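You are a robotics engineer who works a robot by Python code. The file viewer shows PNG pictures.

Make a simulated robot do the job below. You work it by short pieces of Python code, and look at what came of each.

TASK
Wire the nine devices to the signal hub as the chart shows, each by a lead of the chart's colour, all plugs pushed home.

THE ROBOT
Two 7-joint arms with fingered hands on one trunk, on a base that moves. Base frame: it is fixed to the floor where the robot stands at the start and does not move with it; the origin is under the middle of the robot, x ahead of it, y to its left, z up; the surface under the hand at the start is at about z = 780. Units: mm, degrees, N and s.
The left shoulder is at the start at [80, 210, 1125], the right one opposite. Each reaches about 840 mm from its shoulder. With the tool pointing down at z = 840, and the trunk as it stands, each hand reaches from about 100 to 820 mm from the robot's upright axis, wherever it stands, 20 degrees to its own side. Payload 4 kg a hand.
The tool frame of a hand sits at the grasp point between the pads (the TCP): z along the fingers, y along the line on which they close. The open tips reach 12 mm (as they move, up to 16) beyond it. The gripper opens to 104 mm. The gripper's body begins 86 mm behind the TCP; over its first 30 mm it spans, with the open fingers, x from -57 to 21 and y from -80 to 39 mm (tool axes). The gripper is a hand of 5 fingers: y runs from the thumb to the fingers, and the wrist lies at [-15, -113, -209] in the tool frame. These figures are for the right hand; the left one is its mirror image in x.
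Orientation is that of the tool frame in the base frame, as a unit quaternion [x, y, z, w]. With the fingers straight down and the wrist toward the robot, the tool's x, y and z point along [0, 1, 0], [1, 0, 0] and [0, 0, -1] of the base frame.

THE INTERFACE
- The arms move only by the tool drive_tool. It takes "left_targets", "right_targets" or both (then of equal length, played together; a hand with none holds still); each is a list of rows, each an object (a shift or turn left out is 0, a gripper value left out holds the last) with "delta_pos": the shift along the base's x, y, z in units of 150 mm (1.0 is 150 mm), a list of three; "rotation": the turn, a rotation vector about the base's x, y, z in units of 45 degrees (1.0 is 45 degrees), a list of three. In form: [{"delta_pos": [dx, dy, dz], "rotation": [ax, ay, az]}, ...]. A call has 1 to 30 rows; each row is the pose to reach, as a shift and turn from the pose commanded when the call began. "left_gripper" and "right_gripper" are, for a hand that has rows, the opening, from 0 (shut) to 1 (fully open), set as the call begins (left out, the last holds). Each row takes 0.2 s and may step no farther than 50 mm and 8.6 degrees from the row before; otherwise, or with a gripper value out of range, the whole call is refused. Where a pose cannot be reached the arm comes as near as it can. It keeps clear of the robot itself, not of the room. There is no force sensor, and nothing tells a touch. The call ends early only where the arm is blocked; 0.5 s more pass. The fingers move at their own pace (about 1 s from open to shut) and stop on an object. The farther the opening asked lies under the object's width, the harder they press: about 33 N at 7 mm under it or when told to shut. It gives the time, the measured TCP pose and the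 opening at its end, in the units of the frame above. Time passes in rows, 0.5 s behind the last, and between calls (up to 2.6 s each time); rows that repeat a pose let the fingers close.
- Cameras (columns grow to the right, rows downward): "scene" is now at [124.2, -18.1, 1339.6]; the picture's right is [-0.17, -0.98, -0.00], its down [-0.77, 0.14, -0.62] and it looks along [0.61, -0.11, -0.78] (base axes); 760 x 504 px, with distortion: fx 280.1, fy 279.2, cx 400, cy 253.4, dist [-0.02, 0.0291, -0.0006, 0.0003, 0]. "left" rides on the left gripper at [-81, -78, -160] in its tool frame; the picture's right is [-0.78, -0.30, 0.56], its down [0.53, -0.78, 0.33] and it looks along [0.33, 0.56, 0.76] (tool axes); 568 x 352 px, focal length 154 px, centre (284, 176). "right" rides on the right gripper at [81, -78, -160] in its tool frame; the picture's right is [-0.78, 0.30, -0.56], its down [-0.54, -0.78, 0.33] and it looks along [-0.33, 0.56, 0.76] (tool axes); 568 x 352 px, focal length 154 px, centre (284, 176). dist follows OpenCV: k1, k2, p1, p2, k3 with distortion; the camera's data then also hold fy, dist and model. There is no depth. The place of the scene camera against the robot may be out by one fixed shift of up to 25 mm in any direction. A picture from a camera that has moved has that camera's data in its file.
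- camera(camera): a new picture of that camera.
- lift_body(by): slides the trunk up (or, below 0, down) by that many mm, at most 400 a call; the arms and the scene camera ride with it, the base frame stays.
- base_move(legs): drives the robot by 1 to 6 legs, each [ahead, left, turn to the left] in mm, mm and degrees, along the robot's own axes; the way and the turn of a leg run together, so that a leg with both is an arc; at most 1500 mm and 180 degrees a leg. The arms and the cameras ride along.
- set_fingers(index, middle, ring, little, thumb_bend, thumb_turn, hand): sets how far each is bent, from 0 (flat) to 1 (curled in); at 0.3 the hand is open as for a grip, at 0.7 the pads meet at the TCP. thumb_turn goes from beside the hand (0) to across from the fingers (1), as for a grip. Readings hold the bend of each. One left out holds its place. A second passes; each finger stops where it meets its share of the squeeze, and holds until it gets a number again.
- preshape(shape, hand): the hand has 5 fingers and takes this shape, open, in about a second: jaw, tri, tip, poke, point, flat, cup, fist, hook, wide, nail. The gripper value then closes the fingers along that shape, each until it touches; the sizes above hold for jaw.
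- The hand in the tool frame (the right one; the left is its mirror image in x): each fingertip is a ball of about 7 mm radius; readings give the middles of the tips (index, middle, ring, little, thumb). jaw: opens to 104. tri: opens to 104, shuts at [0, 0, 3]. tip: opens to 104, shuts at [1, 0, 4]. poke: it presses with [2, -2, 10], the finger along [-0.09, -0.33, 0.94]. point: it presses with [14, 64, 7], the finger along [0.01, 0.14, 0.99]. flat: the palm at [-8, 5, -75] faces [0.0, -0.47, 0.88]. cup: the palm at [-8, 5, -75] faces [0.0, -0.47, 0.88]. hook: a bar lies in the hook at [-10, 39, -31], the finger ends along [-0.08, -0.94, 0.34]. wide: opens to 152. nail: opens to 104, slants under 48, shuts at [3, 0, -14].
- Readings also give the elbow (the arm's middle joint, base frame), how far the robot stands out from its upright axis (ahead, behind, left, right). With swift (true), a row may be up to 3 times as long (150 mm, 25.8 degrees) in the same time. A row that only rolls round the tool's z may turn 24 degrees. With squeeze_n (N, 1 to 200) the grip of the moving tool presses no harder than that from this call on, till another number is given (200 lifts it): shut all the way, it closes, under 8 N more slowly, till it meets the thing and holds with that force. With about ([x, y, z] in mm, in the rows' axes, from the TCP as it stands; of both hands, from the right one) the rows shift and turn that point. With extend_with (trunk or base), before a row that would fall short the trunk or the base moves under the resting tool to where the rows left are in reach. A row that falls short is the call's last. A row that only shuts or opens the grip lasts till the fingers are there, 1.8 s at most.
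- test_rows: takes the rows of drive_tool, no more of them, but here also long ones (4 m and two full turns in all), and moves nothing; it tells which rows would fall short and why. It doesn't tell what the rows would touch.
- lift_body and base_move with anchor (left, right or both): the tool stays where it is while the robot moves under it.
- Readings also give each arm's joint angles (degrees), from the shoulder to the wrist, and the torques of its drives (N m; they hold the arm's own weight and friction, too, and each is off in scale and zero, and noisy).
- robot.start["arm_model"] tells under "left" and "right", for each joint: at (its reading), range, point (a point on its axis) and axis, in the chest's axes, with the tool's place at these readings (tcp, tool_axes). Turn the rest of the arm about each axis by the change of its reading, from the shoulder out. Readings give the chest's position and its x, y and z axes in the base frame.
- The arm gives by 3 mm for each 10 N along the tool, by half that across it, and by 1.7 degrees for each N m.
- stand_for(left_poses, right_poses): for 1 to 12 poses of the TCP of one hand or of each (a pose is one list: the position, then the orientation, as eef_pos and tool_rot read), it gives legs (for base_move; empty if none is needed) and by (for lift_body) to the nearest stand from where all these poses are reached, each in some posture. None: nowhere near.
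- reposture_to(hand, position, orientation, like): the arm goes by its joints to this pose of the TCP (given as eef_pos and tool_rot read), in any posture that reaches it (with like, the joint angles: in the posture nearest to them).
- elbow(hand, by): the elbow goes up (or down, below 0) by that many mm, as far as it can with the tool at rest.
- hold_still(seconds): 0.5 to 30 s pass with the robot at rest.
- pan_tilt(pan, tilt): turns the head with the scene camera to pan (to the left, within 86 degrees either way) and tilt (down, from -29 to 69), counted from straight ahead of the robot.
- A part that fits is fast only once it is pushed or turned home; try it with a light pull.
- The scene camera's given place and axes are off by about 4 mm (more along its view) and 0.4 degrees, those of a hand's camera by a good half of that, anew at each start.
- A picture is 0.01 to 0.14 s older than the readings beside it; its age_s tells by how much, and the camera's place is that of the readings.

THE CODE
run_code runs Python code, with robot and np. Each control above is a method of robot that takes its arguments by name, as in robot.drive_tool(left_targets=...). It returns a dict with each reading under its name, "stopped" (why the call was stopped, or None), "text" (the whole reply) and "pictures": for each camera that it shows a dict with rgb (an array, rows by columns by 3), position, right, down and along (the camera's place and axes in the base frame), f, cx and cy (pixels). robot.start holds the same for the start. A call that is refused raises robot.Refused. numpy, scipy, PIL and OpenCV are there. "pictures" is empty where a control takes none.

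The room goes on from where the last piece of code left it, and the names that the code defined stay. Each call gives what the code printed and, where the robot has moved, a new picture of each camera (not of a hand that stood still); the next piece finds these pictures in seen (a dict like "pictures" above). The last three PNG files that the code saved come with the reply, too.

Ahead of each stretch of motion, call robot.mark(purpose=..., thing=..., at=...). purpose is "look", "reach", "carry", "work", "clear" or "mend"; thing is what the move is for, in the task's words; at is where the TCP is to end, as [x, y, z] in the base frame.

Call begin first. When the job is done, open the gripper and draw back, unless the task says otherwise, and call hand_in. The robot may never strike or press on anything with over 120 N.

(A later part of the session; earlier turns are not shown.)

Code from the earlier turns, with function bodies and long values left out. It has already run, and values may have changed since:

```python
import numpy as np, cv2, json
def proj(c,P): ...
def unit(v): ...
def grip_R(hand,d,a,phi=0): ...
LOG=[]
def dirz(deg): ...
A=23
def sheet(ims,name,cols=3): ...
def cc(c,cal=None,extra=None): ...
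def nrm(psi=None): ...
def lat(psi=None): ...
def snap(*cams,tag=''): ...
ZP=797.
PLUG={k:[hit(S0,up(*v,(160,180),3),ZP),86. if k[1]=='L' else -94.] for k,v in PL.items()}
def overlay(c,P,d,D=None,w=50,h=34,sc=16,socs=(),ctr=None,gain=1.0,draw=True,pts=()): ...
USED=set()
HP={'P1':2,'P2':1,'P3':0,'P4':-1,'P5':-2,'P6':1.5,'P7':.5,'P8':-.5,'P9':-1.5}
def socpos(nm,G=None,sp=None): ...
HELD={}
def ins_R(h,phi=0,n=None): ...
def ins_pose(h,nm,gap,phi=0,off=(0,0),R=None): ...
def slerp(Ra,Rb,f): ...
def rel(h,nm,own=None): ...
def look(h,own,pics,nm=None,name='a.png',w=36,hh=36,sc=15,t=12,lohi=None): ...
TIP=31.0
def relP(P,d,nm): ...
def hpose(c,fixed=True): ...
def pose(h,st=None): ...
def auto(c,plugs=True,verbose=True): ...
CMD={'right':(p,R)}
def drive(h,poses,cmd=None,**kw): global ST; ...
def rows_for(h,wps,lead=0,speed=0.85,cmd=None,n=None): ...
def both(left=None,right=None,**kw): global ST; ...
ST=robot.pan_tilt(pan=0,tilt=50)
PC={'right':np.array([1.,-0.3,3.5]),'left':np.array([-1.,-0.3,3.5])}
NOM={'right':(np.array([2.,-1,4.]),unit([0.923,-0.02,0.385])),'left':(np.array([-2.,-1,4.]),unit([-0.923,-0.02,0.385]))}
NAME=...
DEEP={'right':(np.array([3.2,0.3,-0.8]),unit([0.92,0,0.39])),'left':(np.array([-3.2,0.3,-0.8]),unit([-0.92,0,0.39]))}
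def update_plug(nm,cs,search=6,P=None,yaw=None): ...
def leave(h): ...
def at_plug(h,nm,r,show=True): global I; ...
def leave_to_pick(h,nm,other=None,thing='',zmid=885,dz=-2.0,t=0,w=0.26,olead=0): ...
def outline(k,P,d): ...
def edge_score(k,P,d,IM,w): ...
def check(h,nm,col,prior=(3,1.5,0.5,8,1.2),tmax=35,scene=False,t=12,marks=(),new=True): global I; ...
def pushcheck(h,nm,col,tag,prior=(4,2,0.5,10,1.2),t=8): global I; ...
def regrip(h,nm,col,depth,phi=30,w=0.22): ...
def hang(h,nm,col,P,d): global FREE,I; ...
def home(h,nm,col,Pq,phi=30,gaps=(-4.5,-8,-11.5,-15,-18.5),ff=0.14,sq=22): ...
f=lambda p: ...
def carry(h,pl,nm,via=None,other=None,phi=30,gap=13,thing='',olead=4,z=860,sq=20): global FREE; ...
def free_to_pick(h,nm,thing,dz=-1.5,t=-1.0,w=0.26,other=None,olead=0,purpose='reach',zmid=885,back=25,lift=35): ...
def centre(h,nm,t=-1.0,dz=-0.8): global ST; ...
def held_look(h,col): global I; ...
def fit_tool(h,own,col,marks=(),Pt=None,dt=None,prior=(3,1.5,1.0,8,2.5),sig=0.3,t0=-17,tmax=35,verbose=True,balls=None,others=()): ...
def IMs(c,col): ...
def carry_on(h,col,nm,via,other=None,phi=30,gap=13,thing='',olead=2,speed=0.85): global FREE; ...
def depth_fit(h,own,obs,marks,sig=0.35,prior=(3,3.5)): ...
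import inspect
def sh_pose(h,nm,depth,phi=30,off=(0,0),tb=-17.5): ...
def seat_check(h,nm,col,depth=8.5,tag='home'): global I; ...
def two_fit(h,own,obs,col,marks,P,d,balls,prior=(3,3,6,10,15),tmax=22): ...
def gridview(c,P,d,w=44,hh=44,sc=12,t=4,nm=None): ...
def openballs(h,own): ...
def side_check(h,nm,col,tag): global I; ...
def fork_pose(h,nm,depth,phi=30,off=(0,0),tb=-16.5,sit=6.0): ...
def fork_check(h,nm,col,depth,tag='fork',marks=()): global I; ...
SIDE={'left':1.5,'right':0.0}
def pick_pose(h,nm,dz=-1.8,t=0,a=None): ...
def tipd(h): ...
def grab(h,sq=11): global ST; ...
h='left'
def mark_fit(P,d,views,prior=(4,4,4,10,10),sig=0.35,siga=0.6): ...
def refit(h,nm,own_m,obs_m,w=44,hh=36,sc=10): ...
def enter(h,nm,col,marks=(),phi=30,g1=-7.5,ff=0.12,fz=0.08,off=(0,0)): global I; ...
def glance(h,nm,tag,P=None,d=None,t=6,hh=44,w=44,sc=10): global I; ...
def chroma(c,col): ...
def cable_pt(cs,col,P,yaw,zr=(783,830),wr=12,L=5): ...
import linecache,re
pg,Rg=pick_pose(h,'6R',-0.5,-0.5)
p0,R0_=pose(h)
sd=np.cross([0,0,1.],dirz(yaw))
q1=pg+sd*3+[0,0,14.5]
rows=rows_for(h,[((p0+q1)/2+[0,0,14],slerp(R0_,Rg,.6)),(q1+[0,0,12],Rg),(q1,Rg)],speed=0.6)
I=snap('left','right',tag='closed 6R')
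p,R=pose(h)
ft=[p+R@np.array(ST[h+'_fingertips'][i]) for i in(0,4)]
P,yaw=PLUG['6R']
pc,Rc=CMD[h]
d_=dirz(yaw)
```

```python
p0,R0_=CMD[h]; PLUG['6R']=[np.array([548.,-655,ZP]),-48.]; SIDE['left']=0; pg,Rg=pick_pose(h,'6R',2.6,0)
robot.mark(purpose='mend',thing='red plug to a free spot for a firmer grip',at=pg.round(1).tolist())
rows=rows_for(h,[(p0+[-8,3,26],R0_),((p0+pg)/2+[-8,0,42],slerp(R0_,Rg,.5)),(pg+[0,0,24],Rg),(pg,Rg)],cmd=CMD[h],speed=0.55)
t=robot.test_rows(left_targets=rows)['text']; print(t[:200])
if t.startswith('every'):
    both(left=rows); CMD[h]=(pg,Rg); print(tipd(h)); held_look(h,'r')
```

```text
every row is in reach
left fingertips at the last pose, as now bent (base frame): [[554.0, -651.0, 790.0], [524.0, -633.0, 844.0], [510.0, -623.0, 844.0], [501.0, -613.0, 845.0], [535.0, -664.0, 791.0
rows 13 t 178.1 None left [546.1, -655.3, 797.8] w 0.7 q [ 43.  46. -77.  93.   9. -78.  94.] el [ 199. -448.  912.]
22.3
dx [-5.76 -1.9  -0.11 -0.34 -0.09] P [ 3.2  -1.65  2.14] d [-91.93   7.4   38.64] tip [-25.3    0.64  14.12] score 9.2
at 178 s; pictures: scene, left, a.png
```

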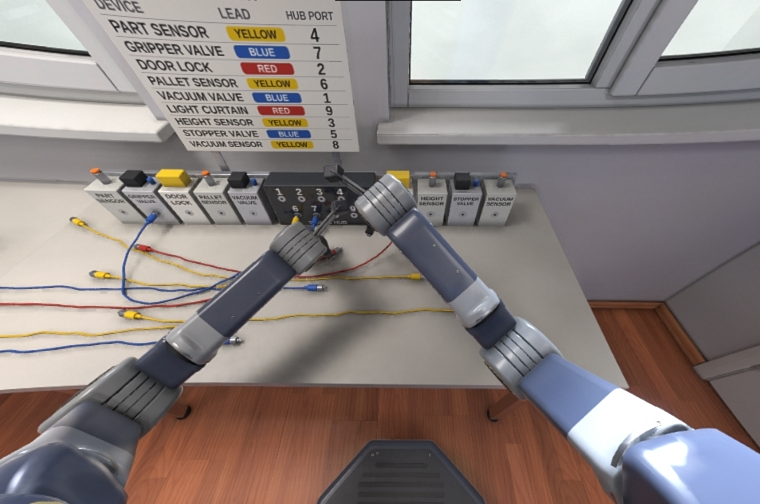

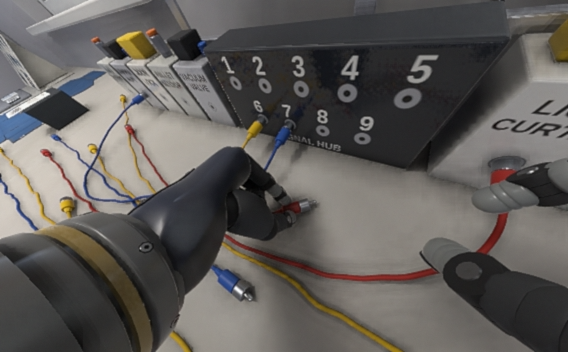

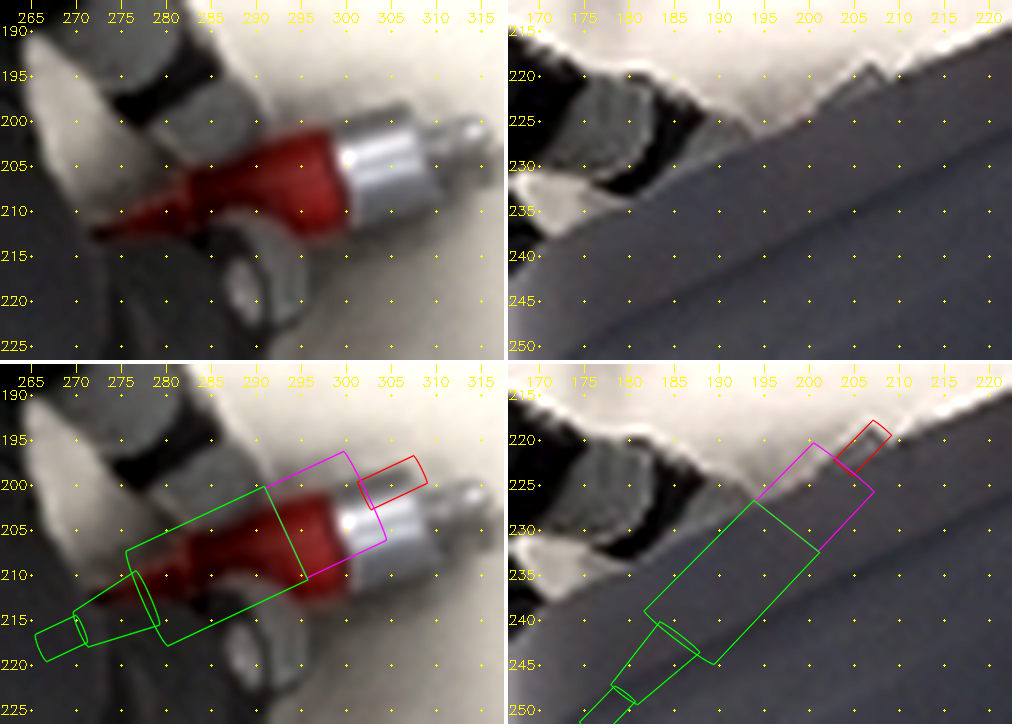

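```python
pc,Rc=CMD[h]
drive(h,[(pc+[0,0,-1],Rc),(pc+[0,0,10],Rc),(pc+[0,0,32],Rc),(pc+[0,0,48],Rc)],cmd=CMD[h],left_gripper=0.26)
ST=robot.preshape(shape='nail',hand='left'); print(ST['left_fingertips'],ST['left_width'],ST['left_bend'])
pc,Rc=CMD[h]
drive(h,[(pc+[0,0,-4],Rc),(pc+[0,0,-12],Rc),(pc+[0,0,-20],Rc),(pc+[0,0,-24],Rc)],cmd=CMD[h],left_gripper=0.24); print(ST['left_fingertips'],ST['left_bend'])
I=snap('left','right','scene',tag='nail')
for c in I.values(): auto(c,verbose=False)
update_plug('6R',[I['left'],I['scene']],8)
P,yaw=PLUG['6R']; p,R=pose(h); ft=[p+R@np.array(ST[h+'_fingertips'][i]) for i in(0,4)]
sheet([overlay(cc(I[c]),P,dirz(yaw),w=80,h=80,sc=6,pts=ft,gain=1.4,ctr=proj(cc(I[c]),P+[0,0,15])[0]) for c in('left','right')],'a.png',2)
```

```text
left t 179.4 None w 28.6 tips [0.8, 21.0, 3.9] [0.1, -21.0, 3.3] F [-0.65  0.87  1.15]
[[-0.3, 58.3, 2.0], [8.1, -4.1, -47.2], [24.9, -7.8, -56.2], [35.7, -8.0, -62.4], [0.0, -58.2, 2.0]] 103.5 [0.3, 0.93, 0.95, 0.96, 0.3, 0.97]
left t 181.6 None w 35.7 tips [-1.6, 21.3, -13.8] [-2.0, -24.8, -15.3] F [-1.58  0.52  1.93]
[[-1.6, 21.3, -13.8], [8.1, -4.1, -47.2], [24.6, -6.6, -54.9], [35.7, -8.0, -62.4], [-2.0, -24.8, -15.3]] [0.7, 0.93, 0.95, 0.96, 0.44, 1.0]
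6R [ 543.87 -662.41  789.29] -59.8 q 0.335 moved [-4.13 -7.41]
at 182 s; pictures: scene, left, a.png
```

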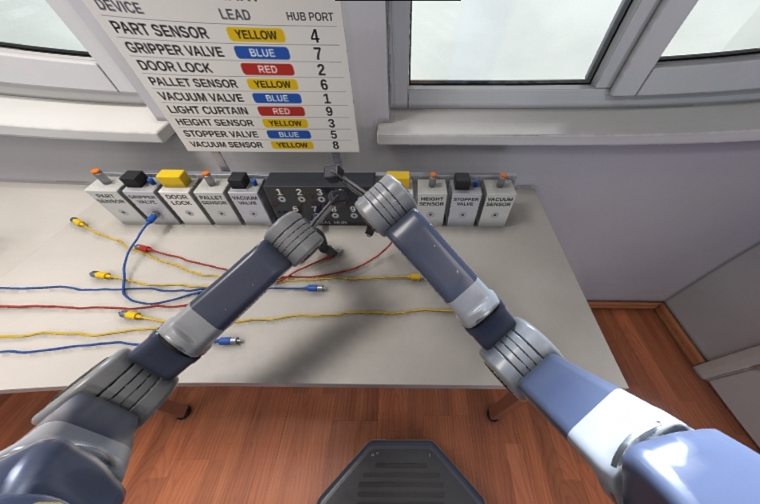

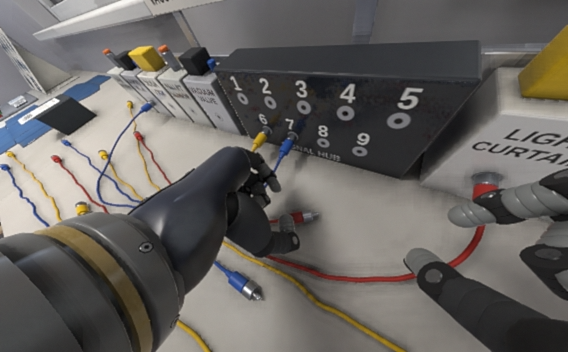

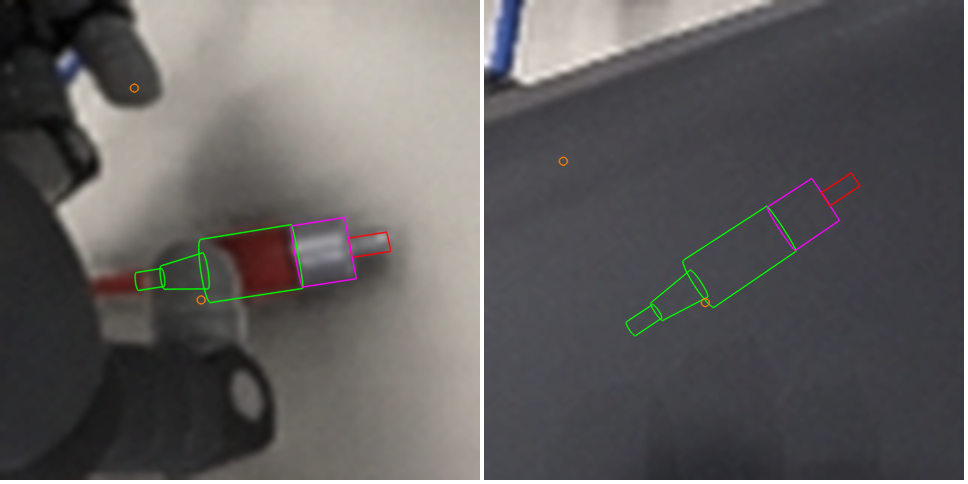

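```python
ims=[]
for i,hh,nm,dep in[(34,'right','GRIP',3),(38,'right','GRIP',8.5),(59,'left','P7',3),(62,'left','P7',8.5),(75,'left','LIGHT',3),(77,'left','LIGHT',8.5),(104,'left','P6',2.7),(106,'left','P6',3.2)]:
    own=LOG[i]; obs=[c for c in LOG[i+1:i+3] if c['cam'] not in(hh,'scene') and c['tag']==own['tag']]
    p,R=hpose(own); ti,tt=[p+R@np.array(own['st'][hh+'_fingertips'][j]) for j in(0,4)]; m=(ti+tt)/2-socpos(nm); sg=1 if hh=='right' else -1; vup=R@np.array([sg*.39,0,-.92])
    print(i,own['tag'],'balls mid along,left,up',np.round([m@nrm(),m@lat(),m[2]],1),'socket axis above balls',round(-(m-nrm()*(m@nrm()))@vup,1),len(obs))
    if obs: ims.append(overlay(cc(obs[0]),socpos(nm)-nrm()*(TIP-dep),nrm(),w=36,h=44,sc=7,gain=1.5,socs=[socpos(nm)],ctr=proj(cc(obs[0]),socpos(nm)-nrm()*(TIP-dep-3))[0]))
sheet(ims,'a.png',4)
```

```text
34 mend GRIP balls mid along,left,up [-30.2   4.3  -7.4] socket axis above balls 8.5 1
38 push GRIP balls mid along,left,up [-23.1   3.2  -4.1] socket axis above balls 5.1 1
59 hang P7 balls mid along,left,up [-28.4  -4.   -5.6] socket axis above balls 6.8 1
62 push P7 balls mid along,left,up [-21.5  -4.5  -4.9] socket axis above balls 6.5 1
75 hang LIGHT balls mid along,left,up [-29.3  -3.3  -7.4] socket axis above balls 8.1 1
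77 push LIGHT balls mid along,left,up [-22.6  -5.4  -6.6] socket axis above balls 8.4 1
104 hang P6 balls mid along,left,up [-27.9  -2.8  -4.9] socket axis above balls 5.6 1
106 push P6 balls mid along,left,up [-23.6  -1.3  -4.9] socket axis above balls 4.9 1
at 182 s; pictures: a.png
```

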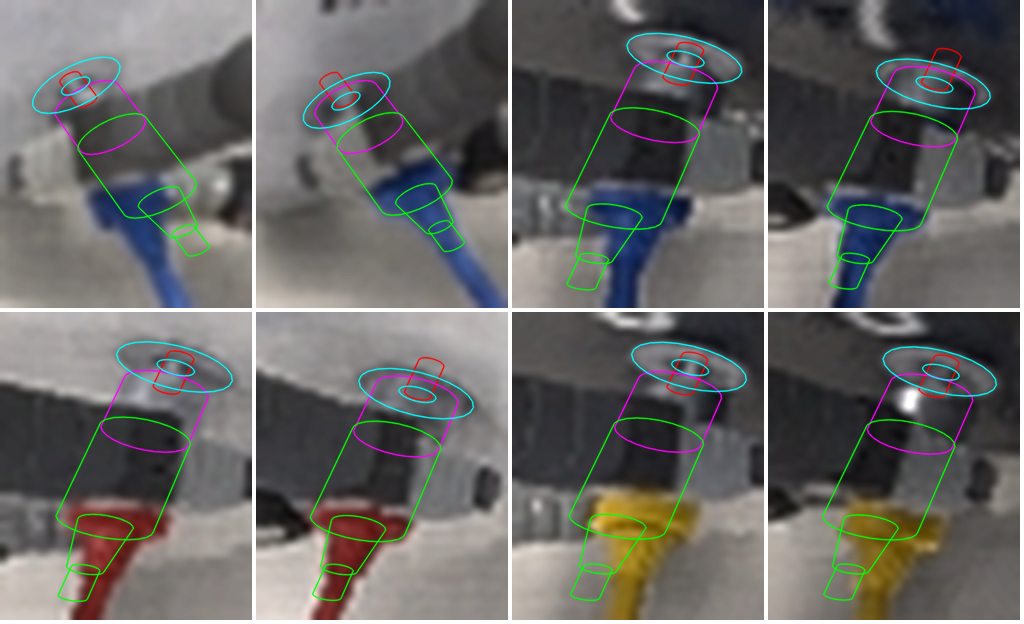

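```python
update_plug('6R',[I['left']],4)
ROLL=3.0
def pick_pose(h,nm,dz=-1.8,t=0,a=None):
    P,yaw=PLUG[nm]; d=dirz(yaw); R=grip_R(h,d,a or A,ROLL); return P+d*t+np.cross([0,0,1.],d)*SIDE[h]+[0,0,dz]-R@PC[h],R
SIDE['left']=0.8; pg,Rg=pick_pose(h,'6R',-1.0,0); print('roll check, index minus thumb height',(Rg@[0,24,0])[2])
pc,Rc=CMD[h]; robot.mark(purpose='mend',thing='red plug for hub port 2',at=pg.round(1).tolist())
drive(h,[((pc+pg)/2+[0,0,26],slerp(Rc,Rg,.5)),(pg+[0,0,48],Rg)],cmd=CMD[h])
ST=robot.preshape(shape='tip',hand='left')
pc,Rc=CMD[h]
drive(h,[(pg+[0,0,z],Rg) for z in(46,40,30,18,8,2,0)],cmd=CMD[h],left_gripper=0.19)
at_plug(h,'6R',ST)
```

```text
6R [ 544.25 -662.86  789.29] -60.7 q 0.339 moved [ 0.39 -0.45]
roll check, index minus thumb height -1.2560629498306517
left t 182.6 None w 25.9 tips [-2.0, 20.0, -13.8] [-1.4, -20.8, -15.1] F [ 0.8   0.1  -0.17]
left t 185.5 None w 20.5 tips [-0.9, 12.4, 3.3] [0.0, -14.9, 2.7] F [-0.3  -0.14  0.04]
pinch-plug along,side,up [-1.31 -1.17 -0.46] tips [-0.9, 12.4, 3.3] [0.0, -14.9, 2.7] tq [-0.15, 7.3, 3.89, 5.63, -0.63, 0.19, -0.23]
at 186 s; pictures: scene, left, a.png
```

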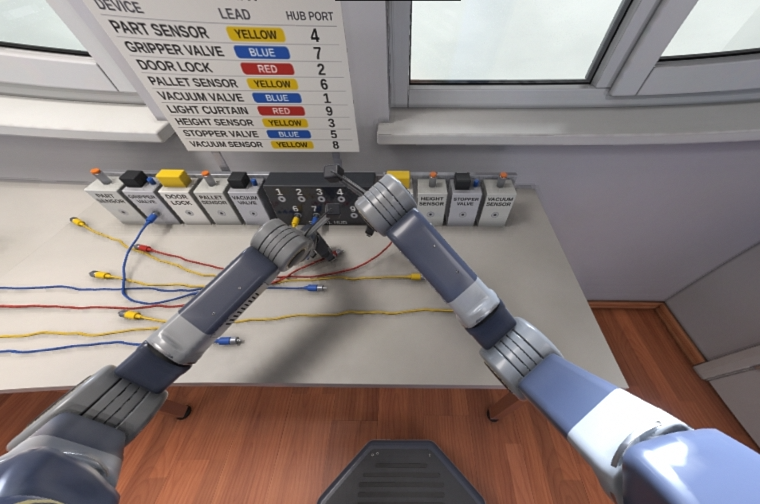

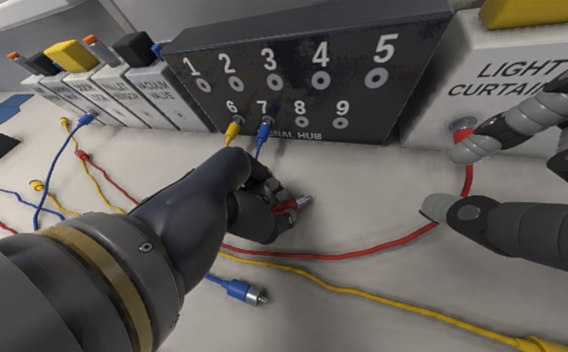

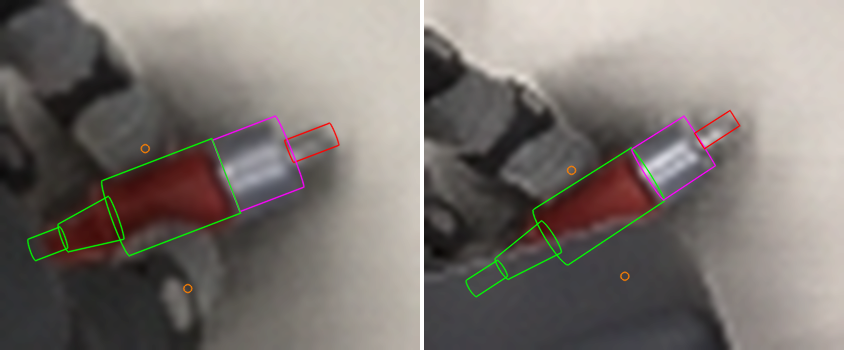

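```python
pc,Rc=CMD[h]; FREE=ST
drive(h,[(pc+[0,0,-0.8],Rc)],cmd=CMD[h]); print(ST['left_eef_pos'])
drive(h,[CMD[h]],cmd=CMD[h],left_gripper=0.0,squeeze_n=13); print(tipd(h),ST['left_eef_pos'])
p,R=pose(h); P,yaw=PLUG['6R']; print('ball heights',[round((p+R@np.array(ST[h+'_fingertips'][i]))[2]-ZP,1) for i in(0,4)])
```

```text
left t 186.3 None w 19.4 tips [0.0, 15.6, 3.6] [0.3, -18.1, 3.2] F [ 3.15  0.37 -4.63]
[542.3, -662.3, 792.3]
left t 187.7 None w 8.5 tips [-2.2, 10.2, 4.3] [-0.5, -12.1, 2.7] F [-0.32 -1.04 -2.48]
22.299999999999997 [542.9, -661.4, 793.1]
ball heights [np.float64(0.2), np.float64(2.1)]
at 188 s; pictures: scene, left
```

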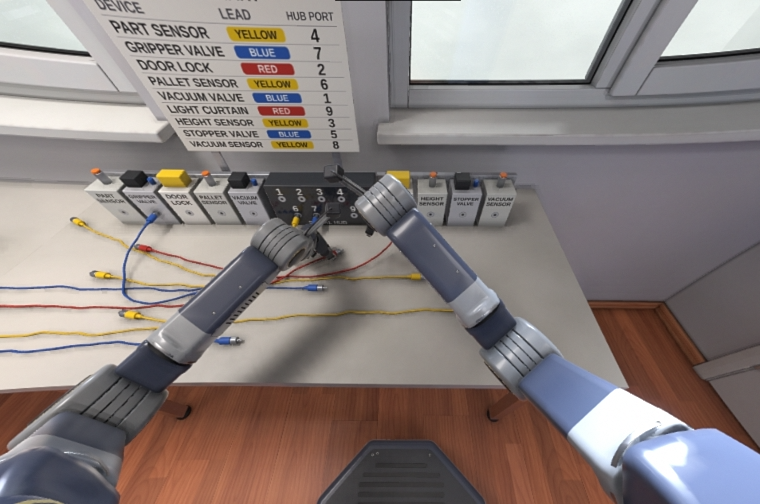

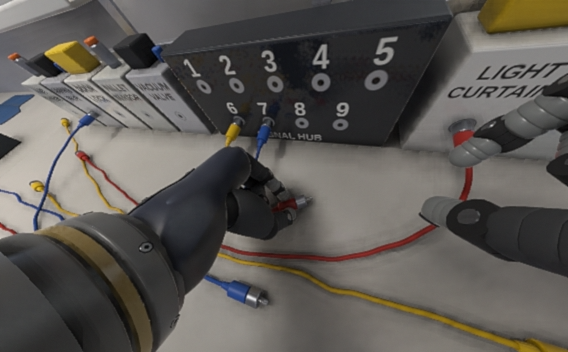

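```python
ROLL=1.0
NOM['left']=(np.array([-2.0,-0.8,4.8]),unit([-0.92,-0.02,0.38])); HELD[h]=NOM['left']
def check(h,nm,col,prior=(3,1.5,0.5,8,1.2),tmax=35,t=10):
    global I
    o='left' if h=='right' else 'right'; I=snap(h,o,tag='pre '+nm)
    for c in I.values(): auto(c,verbose=False)
    print('fix',I[h]['fix'][:3],I[o]['fix'][:3],'tips',ST[h+'_fingertips'][0],ST[h+'_fingertips'][4],'w',ST[h+'_width'])
    HELD[h]=fit_tool(h,I[h],col,prior=prior,tmax=tmax); rel(h,nm,I[h]); look(h,I[h],[I[h],I[o]],nm,w=46,hh=42,sc=11,t=t)
p0,Ra=CMD[h]
carry_on(h,'r','P2',[(p0+[0,0,25],0),((560,-625,868),0.55)],gap=8,thing='red plug to hub port 2',speed=0.8)
```

```text
rows 16 t 191.3 None left [615.3, -587.5, 875.7] w 7.3 q [ 30.  63. -50.  67.  32. -97. 118.] el [ 270. -468.  974.]
fix [ 0.07 -1.01 -0.8 ] [-0.51  1.19  0.51] tips [-1.2, 12.3, 3.5] [-0.5, -12.1, 2.7] w 7.3
dx [-2.4   1.23  0.05  1.57 -0.38] P [0.18 0.48 3.85] d [-92.17   0.73  38.78] tip [-28.4    0.71  15.87] score 16.6
P2 tip along,left,up [-9.18 -0.21 -4.97] yaw 1.0 pitch -0.9
at 191 s; pictures: scene, left, a.png
```

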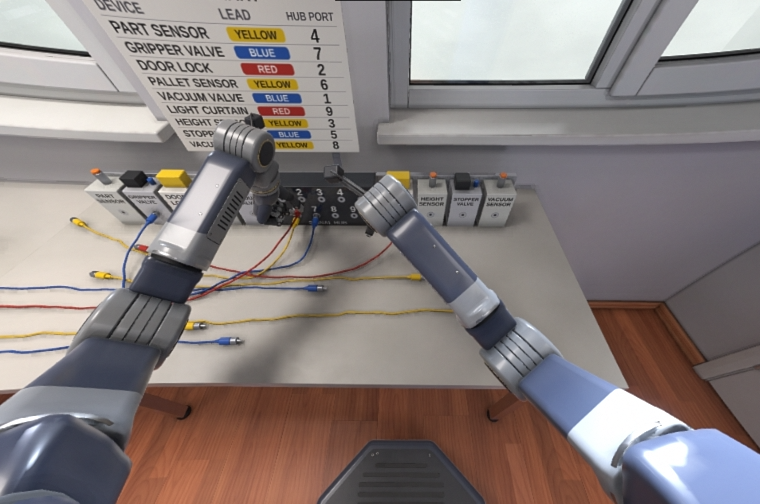

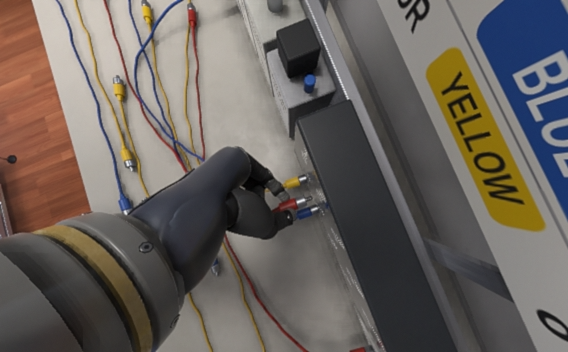

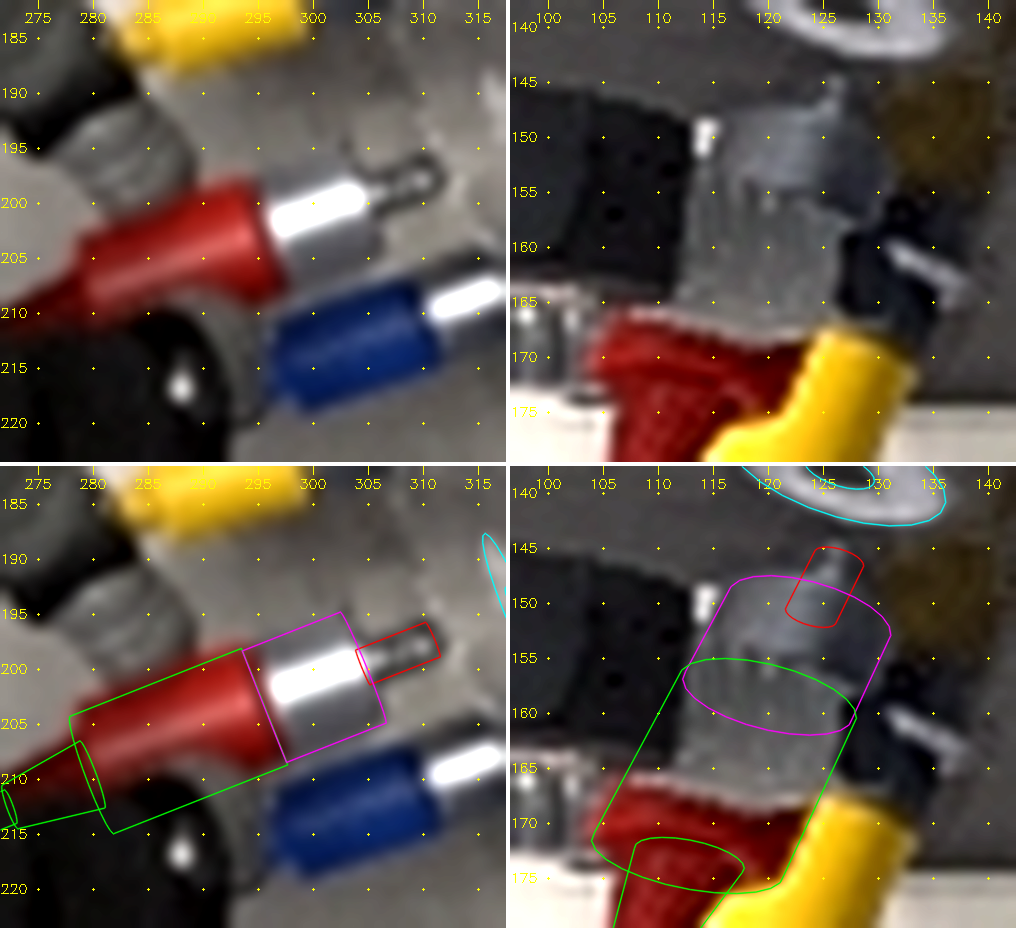

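```python
def near(h,nm,col,gap=2.2,phi=30,off=(0,0)):
    global I
    o='left' if h=='right' else 'right'; g0=-rel(h,nm,I[h])[0]; p0,R0_=pose(h); pa,Ra=ins_pose(h,nm,max(g0*0.6,gap+2),phi,off=off)
    robot.mark(purpose='work',thing='plug into '+NAME[nm],at=ins_pose(h,nm,-8.5,phi)[0].round(1).tolist()); USED.add(nm)
    drive(h,[((p0+pa)/2,slerp(R0_,Ra,.5)),(pa,Ra),ins_pose(h,nm,gap,phi,off=off)])
    tipview(h,nm,col)
def tipview(h,nm,col,fit=True,tag='near'):
    global I
    o='left' if h=='right' else 'right'; I=snap(h,o,tag=tag+' '+nm)
    for c in I.values(): auto(c,verbose=False)
    print('hand:',end=' '); rel(h,nm,I[h])
    if fit: HELD[h]=fit_tool(h,I[h],col,prior=(1.5,0.8,0.3,3,0.6),tmax=27); print('plug:',end=' '); rel(h,nm,I[h])
    look(h,I[h],[I[h],I[o]],nm,w=34,hh=30,sc=15,t=22)
near(h,'P2','r')
```

```text
P2 tip along,left,up [-9.18 -0.21 -4.97] yaw 1.0 pitch -0.9
left t 192.2 None w 7.3 tips [-1.1, 11.4, 3.7] [-0.5, -12.1, 2.7] F [ 0.88  0.11 -0.31]
hand: P2 tip along,left,up [-3.84  0.47  0.5 ] yaw 0.0 pitch 0.0
dx [ 0.22 -0.   -0.03 -1.76 -0.14] P [-0.01  0.48  3.96] d [-92.06  -2.34  38.99] tip [-28.55  -0.25  16.05] score 11.9
plug: P2 tip along,left,up [-3.64 -0.41  0.89] yaw -1.6 pitch 0.8
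at 192 s; pictures: scene, left, a.png
```

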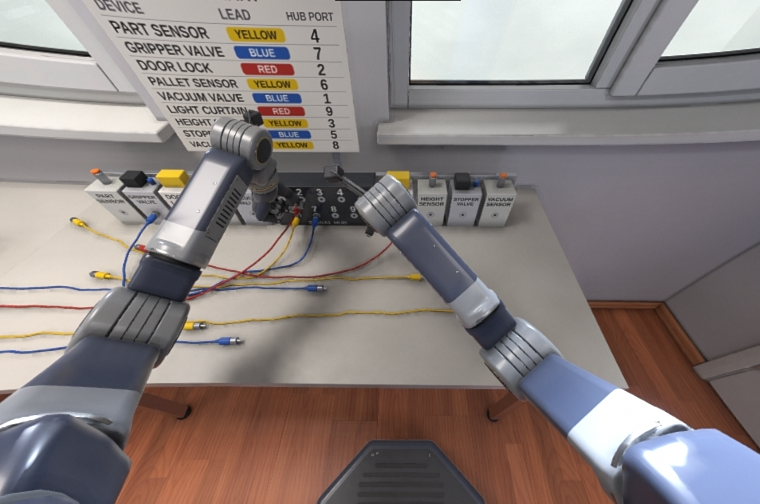

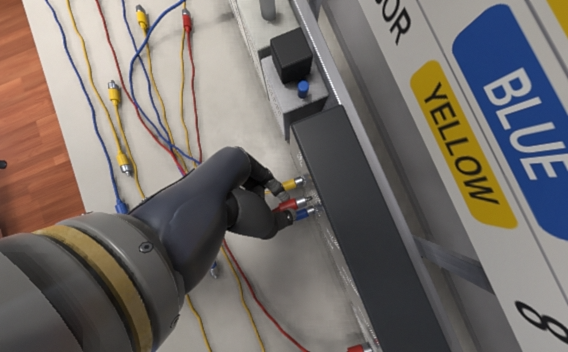

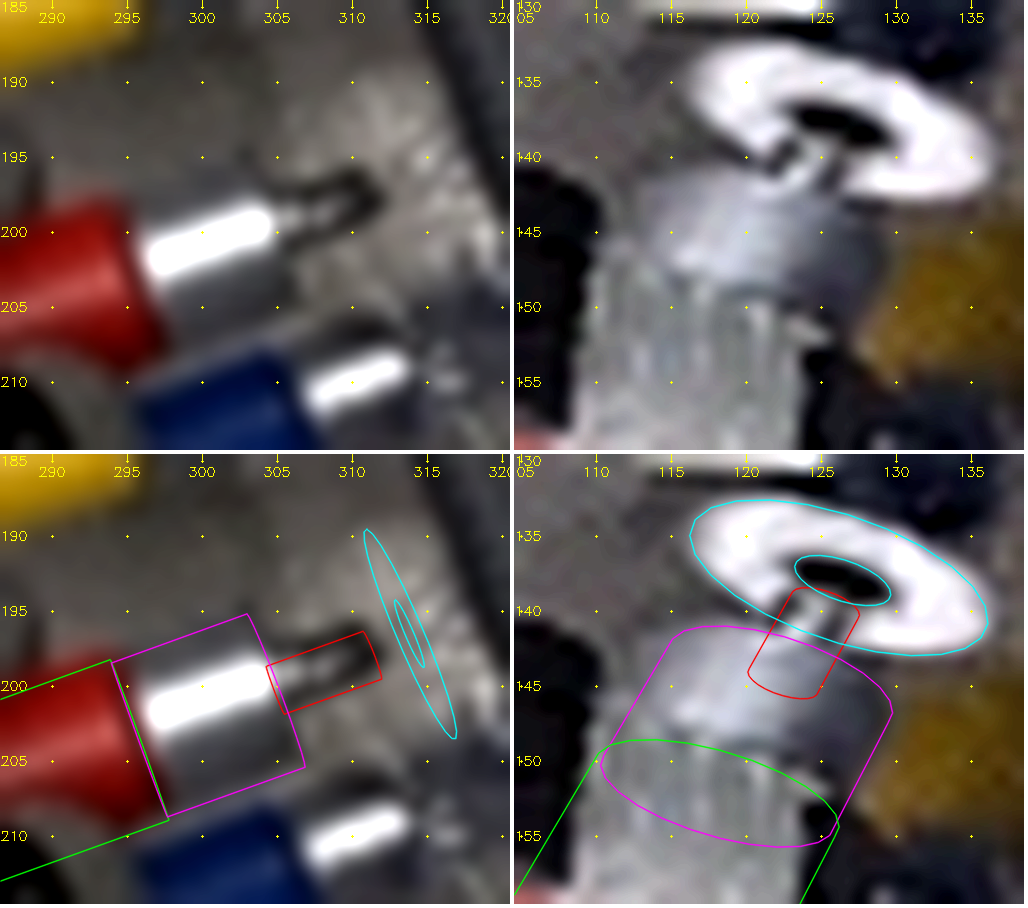

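```python
def slide(h,nm,col,off=(0,0),gaps=(1.5,0,-1.5,-3,-4.3),phi=30,cmd=None):
    drive(h,[ins_pose(h,nm,g,phi,off=off) for g in gaps],cmd=cmd); H0=HELD[h]
    global I
    o='left' if h=='right' else 'right'; I=snap(h,o,tag='enter '+nm)
    for c in I.values(): auto(c,verbose=False)
    print('hand:',end=' '); rel(h,nm,I[h]); HELD[h]=fit_tool(h,I[h],col,prior=(2.5,1,0.3,4,0.6),tmax=22.5); print('plug:',end=' '); rel(h,nm,I[h])
    look(h,I[h],[I[h],I[o]],nm,w=44,hh=40,sc=11,t=10); HELD[h]=H0
FREE=ST
slide(h,'P2','r',off=(-0.2,-0.3))
```

```text
left t 193.7 None w 8.2 tips [-1.3, 11.8, 4.7] [1.3, -11.1, 2.1] F [ 3.91 -1.06  1.59]
hand: P2 tip along,left,up [4.05 0.98 1.54] yaw 0.0 pitch -0.1
dx [-2.05  1.    0.03 -2.59 -0.12] P [1.84 1.52 3.14] d [-91.79  -6.85  39.1 ] tip [-26.61  -0.6   15.26] score 9.5
plug: P2 tip along,left,up [1.97 0.62 1.72] yaw -2.3 pitch 1.1
at 194 s; pictures: scene, left, a.png
```

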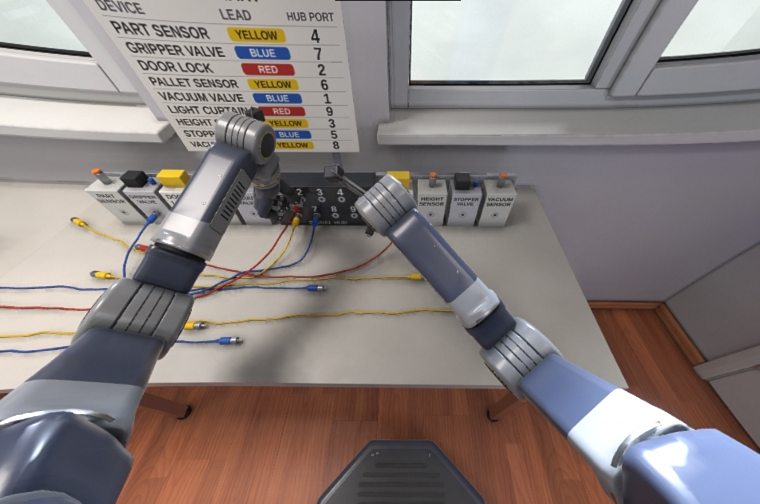

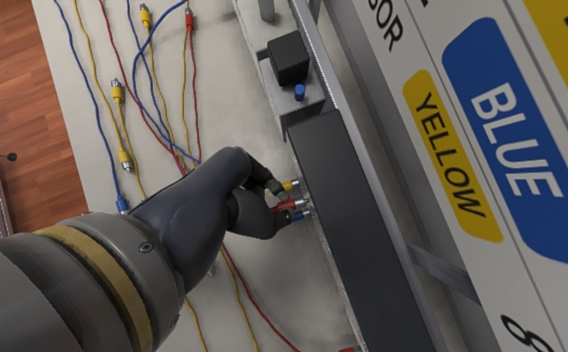

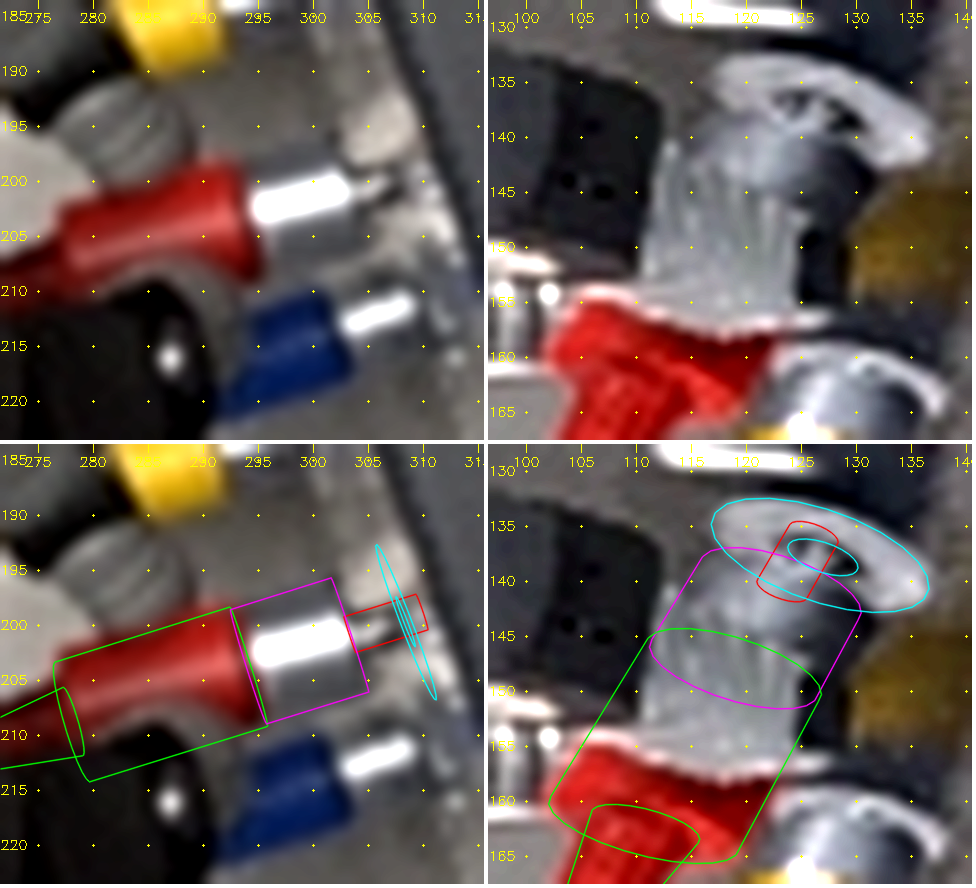

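```python
slide(h,'P2','r',off=(-2.3,-0.9),gaps=(-4.3,-4.8),cmd=CMD[h])
```

```text
left t 194.2 None w 8.1 tips [-1.3, 11.8, 4.7] [0.0, -9.9, 1.4] F [ 4.44 -1.18  0.53]
hand: P2 tip along,left,up [4.26 0.06 0.85] yaw -0.0 pitch -0.2
dx [-1.95  0.93 -0.01 -4.66 -0.14] P [1.76 1.45 3.22] d [-91.48 -10.45  39.01] tip [-26.6   -1.79  15.31] score 7.7
plug: P2 tip along,left,up [ 2.21 -1.36  1.58] yaw -4.1 pitch 2.0
at 194 s; pictures: scene, a.png
```

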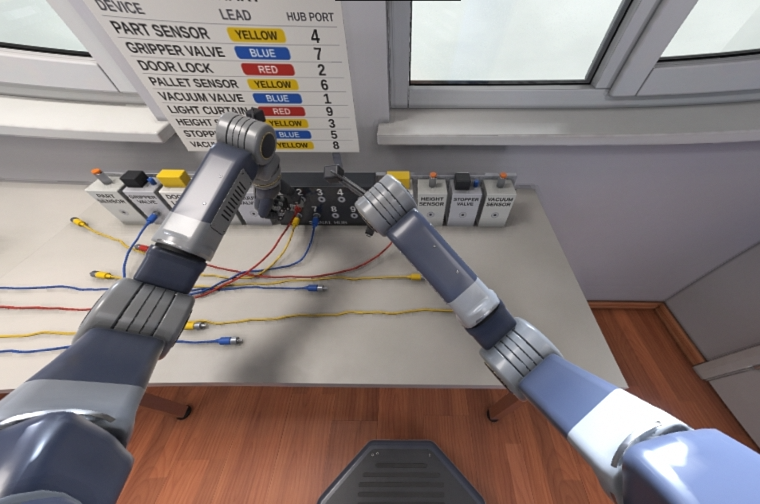

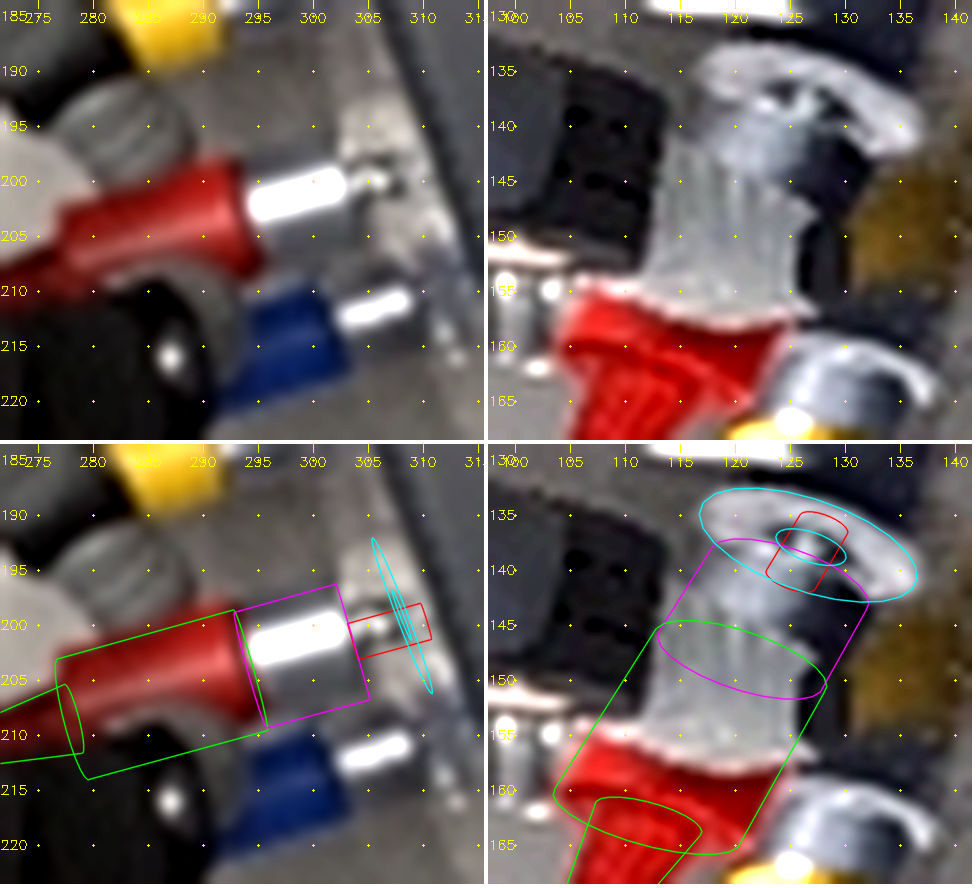

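```python
def vup_of(h,R): sg=1 if h=='right' else -1; return R@np.array([sg*.39,0,-.92])
BALL={'left':np.array([-0.9,-0.3,3.3]),'right':np.array([0.9,-0.3,3.3])}
def R_ins(h,phi=30):
    H0=HELD[h]; HELD[h]=DEEP[h]; R=ins_R(h,phi); HELD[h]=H0; return R
def regrip(h,nm,col,depth=2.7,phi=30,w=0.22,droop=3.0,hh=5.0,t=-1.0):
    global I,FREE,HP
    Rg=R_ins(h,phi); Pq=socpos(nm)-(TIP-depth)*nrm()-np.array([0,0,droop]); pg=Pq+nrm()*t-vup_of(h,Rg)*hh-Rg@BALL[h]; pc,Rc=CMD[h]
    drive(h,[(pc,Rc),(pc+(pg-pc)*.5,slerp(Rc,Rg,.5)),(pg,Rg)],cmd=CMD[h],**{h+'_gripper':w})
    o='left' if h=='right' else 'right'; I=snap(h,o,tag='hang '+nm); FREE=ST
    for c in I.values(): auto(c,verbose=False)
    p,R=hpose(I[h]); dq=unit(socpos(nm)+nrm()*depth-Pq)
    Pt,dt=fit_tool(h,I[h],col,Pt=R.T@(Pq-p),dt=R.T@dq,prior=(2,2,0.5,6,1.2),tmax=22.5,balls=openballs(h,I[h]),verbose=False); HP=(p+R@Pt,R@dt); relP(*HP,nm)
    a=gridview(I[h],*HP,nm=nm,sc=10,hh=46,t=3);b=gridview(I[o],*HP,nm=nm,sc=10,hh=46,t=3); sheet([a[0],b[0],a[1],b[1]],'a.png',2)
regrip(h,'P2','r')
```

```text
left t 196.1 None w 22.5 tips [0.0, 18.4, 4.0] [0.9, -19.3, 2.8] F [-0.52  0.04  0.64]
Traceback (most recent call last):
  File "code134", line 14, in <module>
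    regrip(h,'P2','r')
    ~~~~~~^^^^^^^^^^^^
  File "code134", line 12, in regrip
    Pt,dt=fit_tool(h,I[h],col,Pt=R.T@(Pq-p),dt=R.T@dq,prior=(2,2,0.5,6,1.2),tmax=22.5,balls=openballs(h,I[h]),verbose=False); HP=(p+R@Pt,R@dt); relP(*HP,nm)
                                                                                                                                                ~~~~^^^^^^^^
  File "code39", line 16, in relP
    S_=socpos(nm); e=P+TIP*d-S_; q=P-S_; print(nm,'tip along,left,up',np.array([e@nrm(),e@lat(),e[2]]),'body',np.array([q@nrm(),q@lat(),q[2]]),'yaw %.1f pitch %.1f'%(np.degrees(np.arcsin(d@lat())),np.degrees(np.arcsin(d[2]))))
  File "code20", line 9, in socpos
    else: sv=G['sc']+G['hp']*HP[nm]
                             ~~^^^^
TypeError: tuple indices must be integers or slices, not str
at 196 s; pictures: scene, left
```

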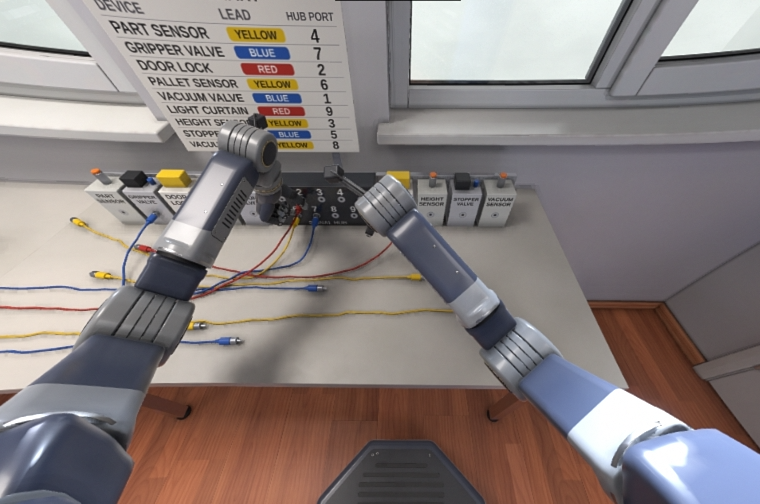

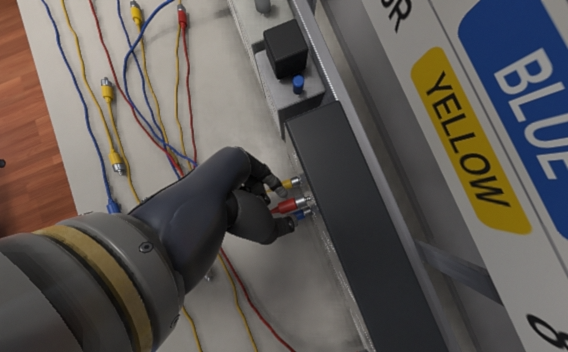

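```python
HANG=HP
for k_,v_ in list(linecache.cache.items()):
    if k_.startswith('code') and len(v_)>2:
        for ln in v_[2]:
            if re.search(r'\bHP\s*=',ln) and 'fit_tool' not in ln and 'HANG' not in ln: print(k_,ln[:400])
import types,dis
def gl(co):
    s={i.argval for i in dis.get_instructions(co) if i.opname=='LOAD_GLOBAL'}
    for c_ in co.co_consts:
        if isinstance(c_,types.CodeType): s|=gl(c_)
    return s
used={}
for n_,f_ in list(globals().items()):
    if isinstance(f_,types.FunctionType) and f_.__code__.co_filename.startswith('code'):
        for g_ in gl(f_.__code__):
            if g_ in globals() and not callable(globals()[g_]) and not isinstance(globals()[g_],types.ModuleType): used.setdefault(g_,[]).append(n_)
print({k_:(v_[:3]) for k_,v_ in used.items()})
```

```text
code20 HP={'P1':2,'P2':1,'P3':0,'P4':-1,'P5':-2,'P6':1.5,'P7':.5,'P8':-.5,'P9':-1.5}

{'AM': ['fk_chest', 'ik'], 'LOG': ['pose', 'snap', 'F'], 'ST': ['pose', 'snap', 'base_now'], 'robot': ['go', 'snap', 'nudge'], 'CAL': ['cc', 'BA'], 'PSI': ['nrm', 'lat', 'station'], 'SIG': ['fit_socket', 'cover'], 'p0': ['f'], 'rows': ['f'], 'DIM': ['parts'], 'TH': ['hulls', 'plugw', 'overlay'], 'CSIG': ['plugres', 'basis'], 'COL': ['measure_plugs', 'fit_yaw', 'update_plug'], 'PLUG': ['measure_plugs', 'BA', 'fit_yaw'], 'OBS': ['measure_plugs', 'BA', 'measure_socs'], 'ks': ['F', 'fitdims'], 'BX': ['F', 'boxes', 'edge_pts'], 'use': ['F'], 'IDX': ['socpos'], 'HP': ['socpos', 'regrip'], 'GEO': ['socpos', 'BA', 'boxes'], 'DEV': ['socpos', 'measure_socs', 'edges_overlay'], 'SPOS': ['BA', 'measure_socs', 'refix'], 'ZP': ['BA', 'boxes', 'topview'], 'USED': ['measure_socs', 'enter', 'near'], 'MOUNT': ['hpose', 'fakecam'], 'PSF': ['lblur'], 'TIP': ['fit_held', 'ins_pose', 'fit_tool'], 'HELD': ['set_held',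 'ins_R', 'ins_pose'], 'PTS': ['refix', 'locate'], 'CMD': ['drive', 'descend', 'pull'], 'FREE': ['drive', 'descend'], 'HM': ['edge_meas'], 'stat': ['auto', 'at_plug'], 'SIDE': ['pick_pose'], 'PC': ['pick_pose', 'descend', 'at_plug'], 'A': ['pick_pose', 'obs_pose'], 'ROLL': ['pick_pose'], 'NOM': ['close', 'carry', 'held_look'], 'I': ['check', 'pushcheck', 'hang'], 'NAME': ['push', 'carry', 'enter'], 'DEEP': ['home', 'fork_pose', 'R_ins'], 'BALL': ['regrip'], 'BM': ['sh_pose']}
at 196 s; pictures: none, as the robot has not moved
```

```python
HP={'P1':2,'P2':1,'P3':0,'P4':-1,'P5':-2,'P6':1.5,'P7':.5,'P8':-.5,'P9':-1.5}
exec(inspect.getsource(regrip).replace('HP','HANG'))
relP(*HANG,'P2'); a=gridview(I[h],*HANG,nm='P2',sc=10,hh=46,t=3);b=gridview(I['right'],*HANG,nm='P2',sc=10,hh=46,t=3); sheet([a[0],b[0],a[1],b[1]],'a.png',2)
```

```text
P2 tip along,left,up [ 2.56 -3.22  1.54] body [-28.08  -0.95  -2.58] yaw -4.2 pitch 7.7
at 196 s; pictures: a.png
```

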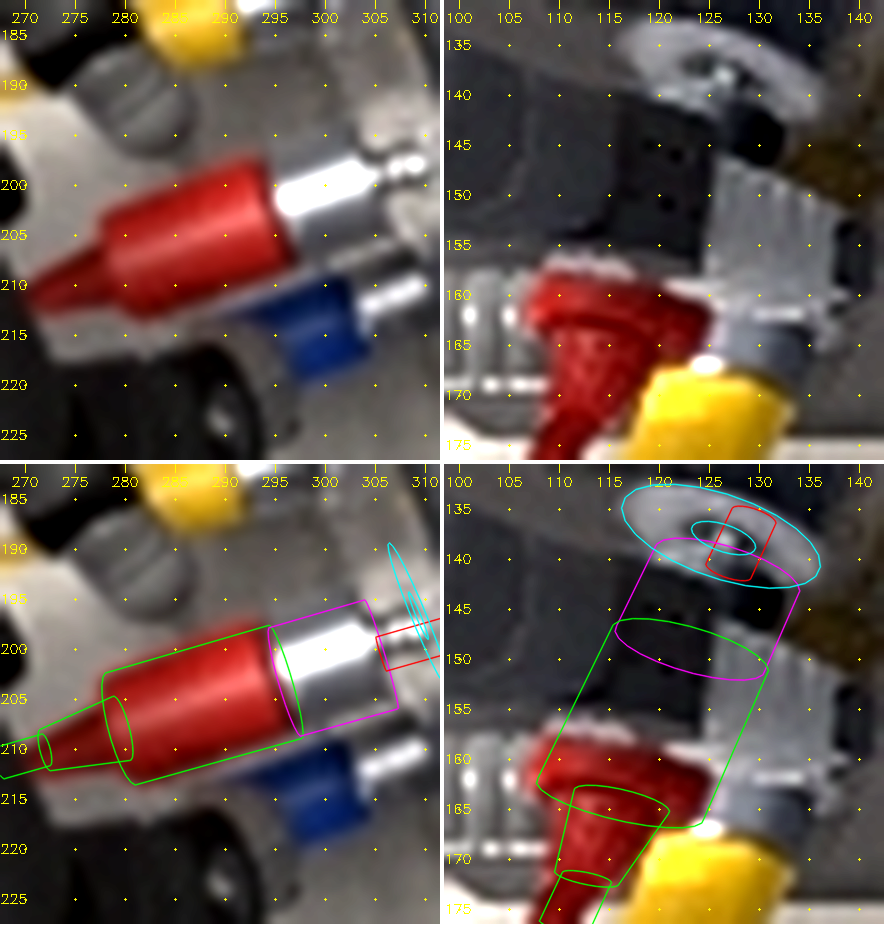

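```python
def hangfit(h,nm,own_m,obs_m,show=True):
    global HANG
    o='left' if h=='right' else 'right'; HANG=mark_fit(*HANG,[(I[h],own_m),(I[o],obs_m)]); relP(*HANG,nm); p,R=hpose(I[h]); P,d=HANG
    bm=p+R@BALL[h]; print('plug centre from the balls: along %.1f, pinch axis %.1f, depth h %.1f'%((P-bm)@nrm(),(P-bm)@R[:,1],(P-bm)@vup_of(h,R)))
    if show: sheet([gridview(I[c],P,d,nm=nm,sc=10,hh=46,t=3)[1] for c in(h,o)],'a.png',2)
hangfit(h,'P2',[(10.5,(295.3,202.3),1),(-10.5,(279.3,208.0),1),(26,(307.3,198.1))],[(28,(126.4,138.3)),(-10.5,(115.6,163.5)),(-20,(112,172))])
```

```text
res [-0.03 -0.05  0.03  0.04  0.    0.01 -0.02  0.01]
P2 tip along,left,up [ 2.38 -0.75  1.06] body [-28.47  -0.16  -2.  ] yaw -1.1 pitch 5.7
plug centre from the balls: along -0.4, pinch axis 0.0, depth h 5.1
at 196 s; pictures: a.png
```

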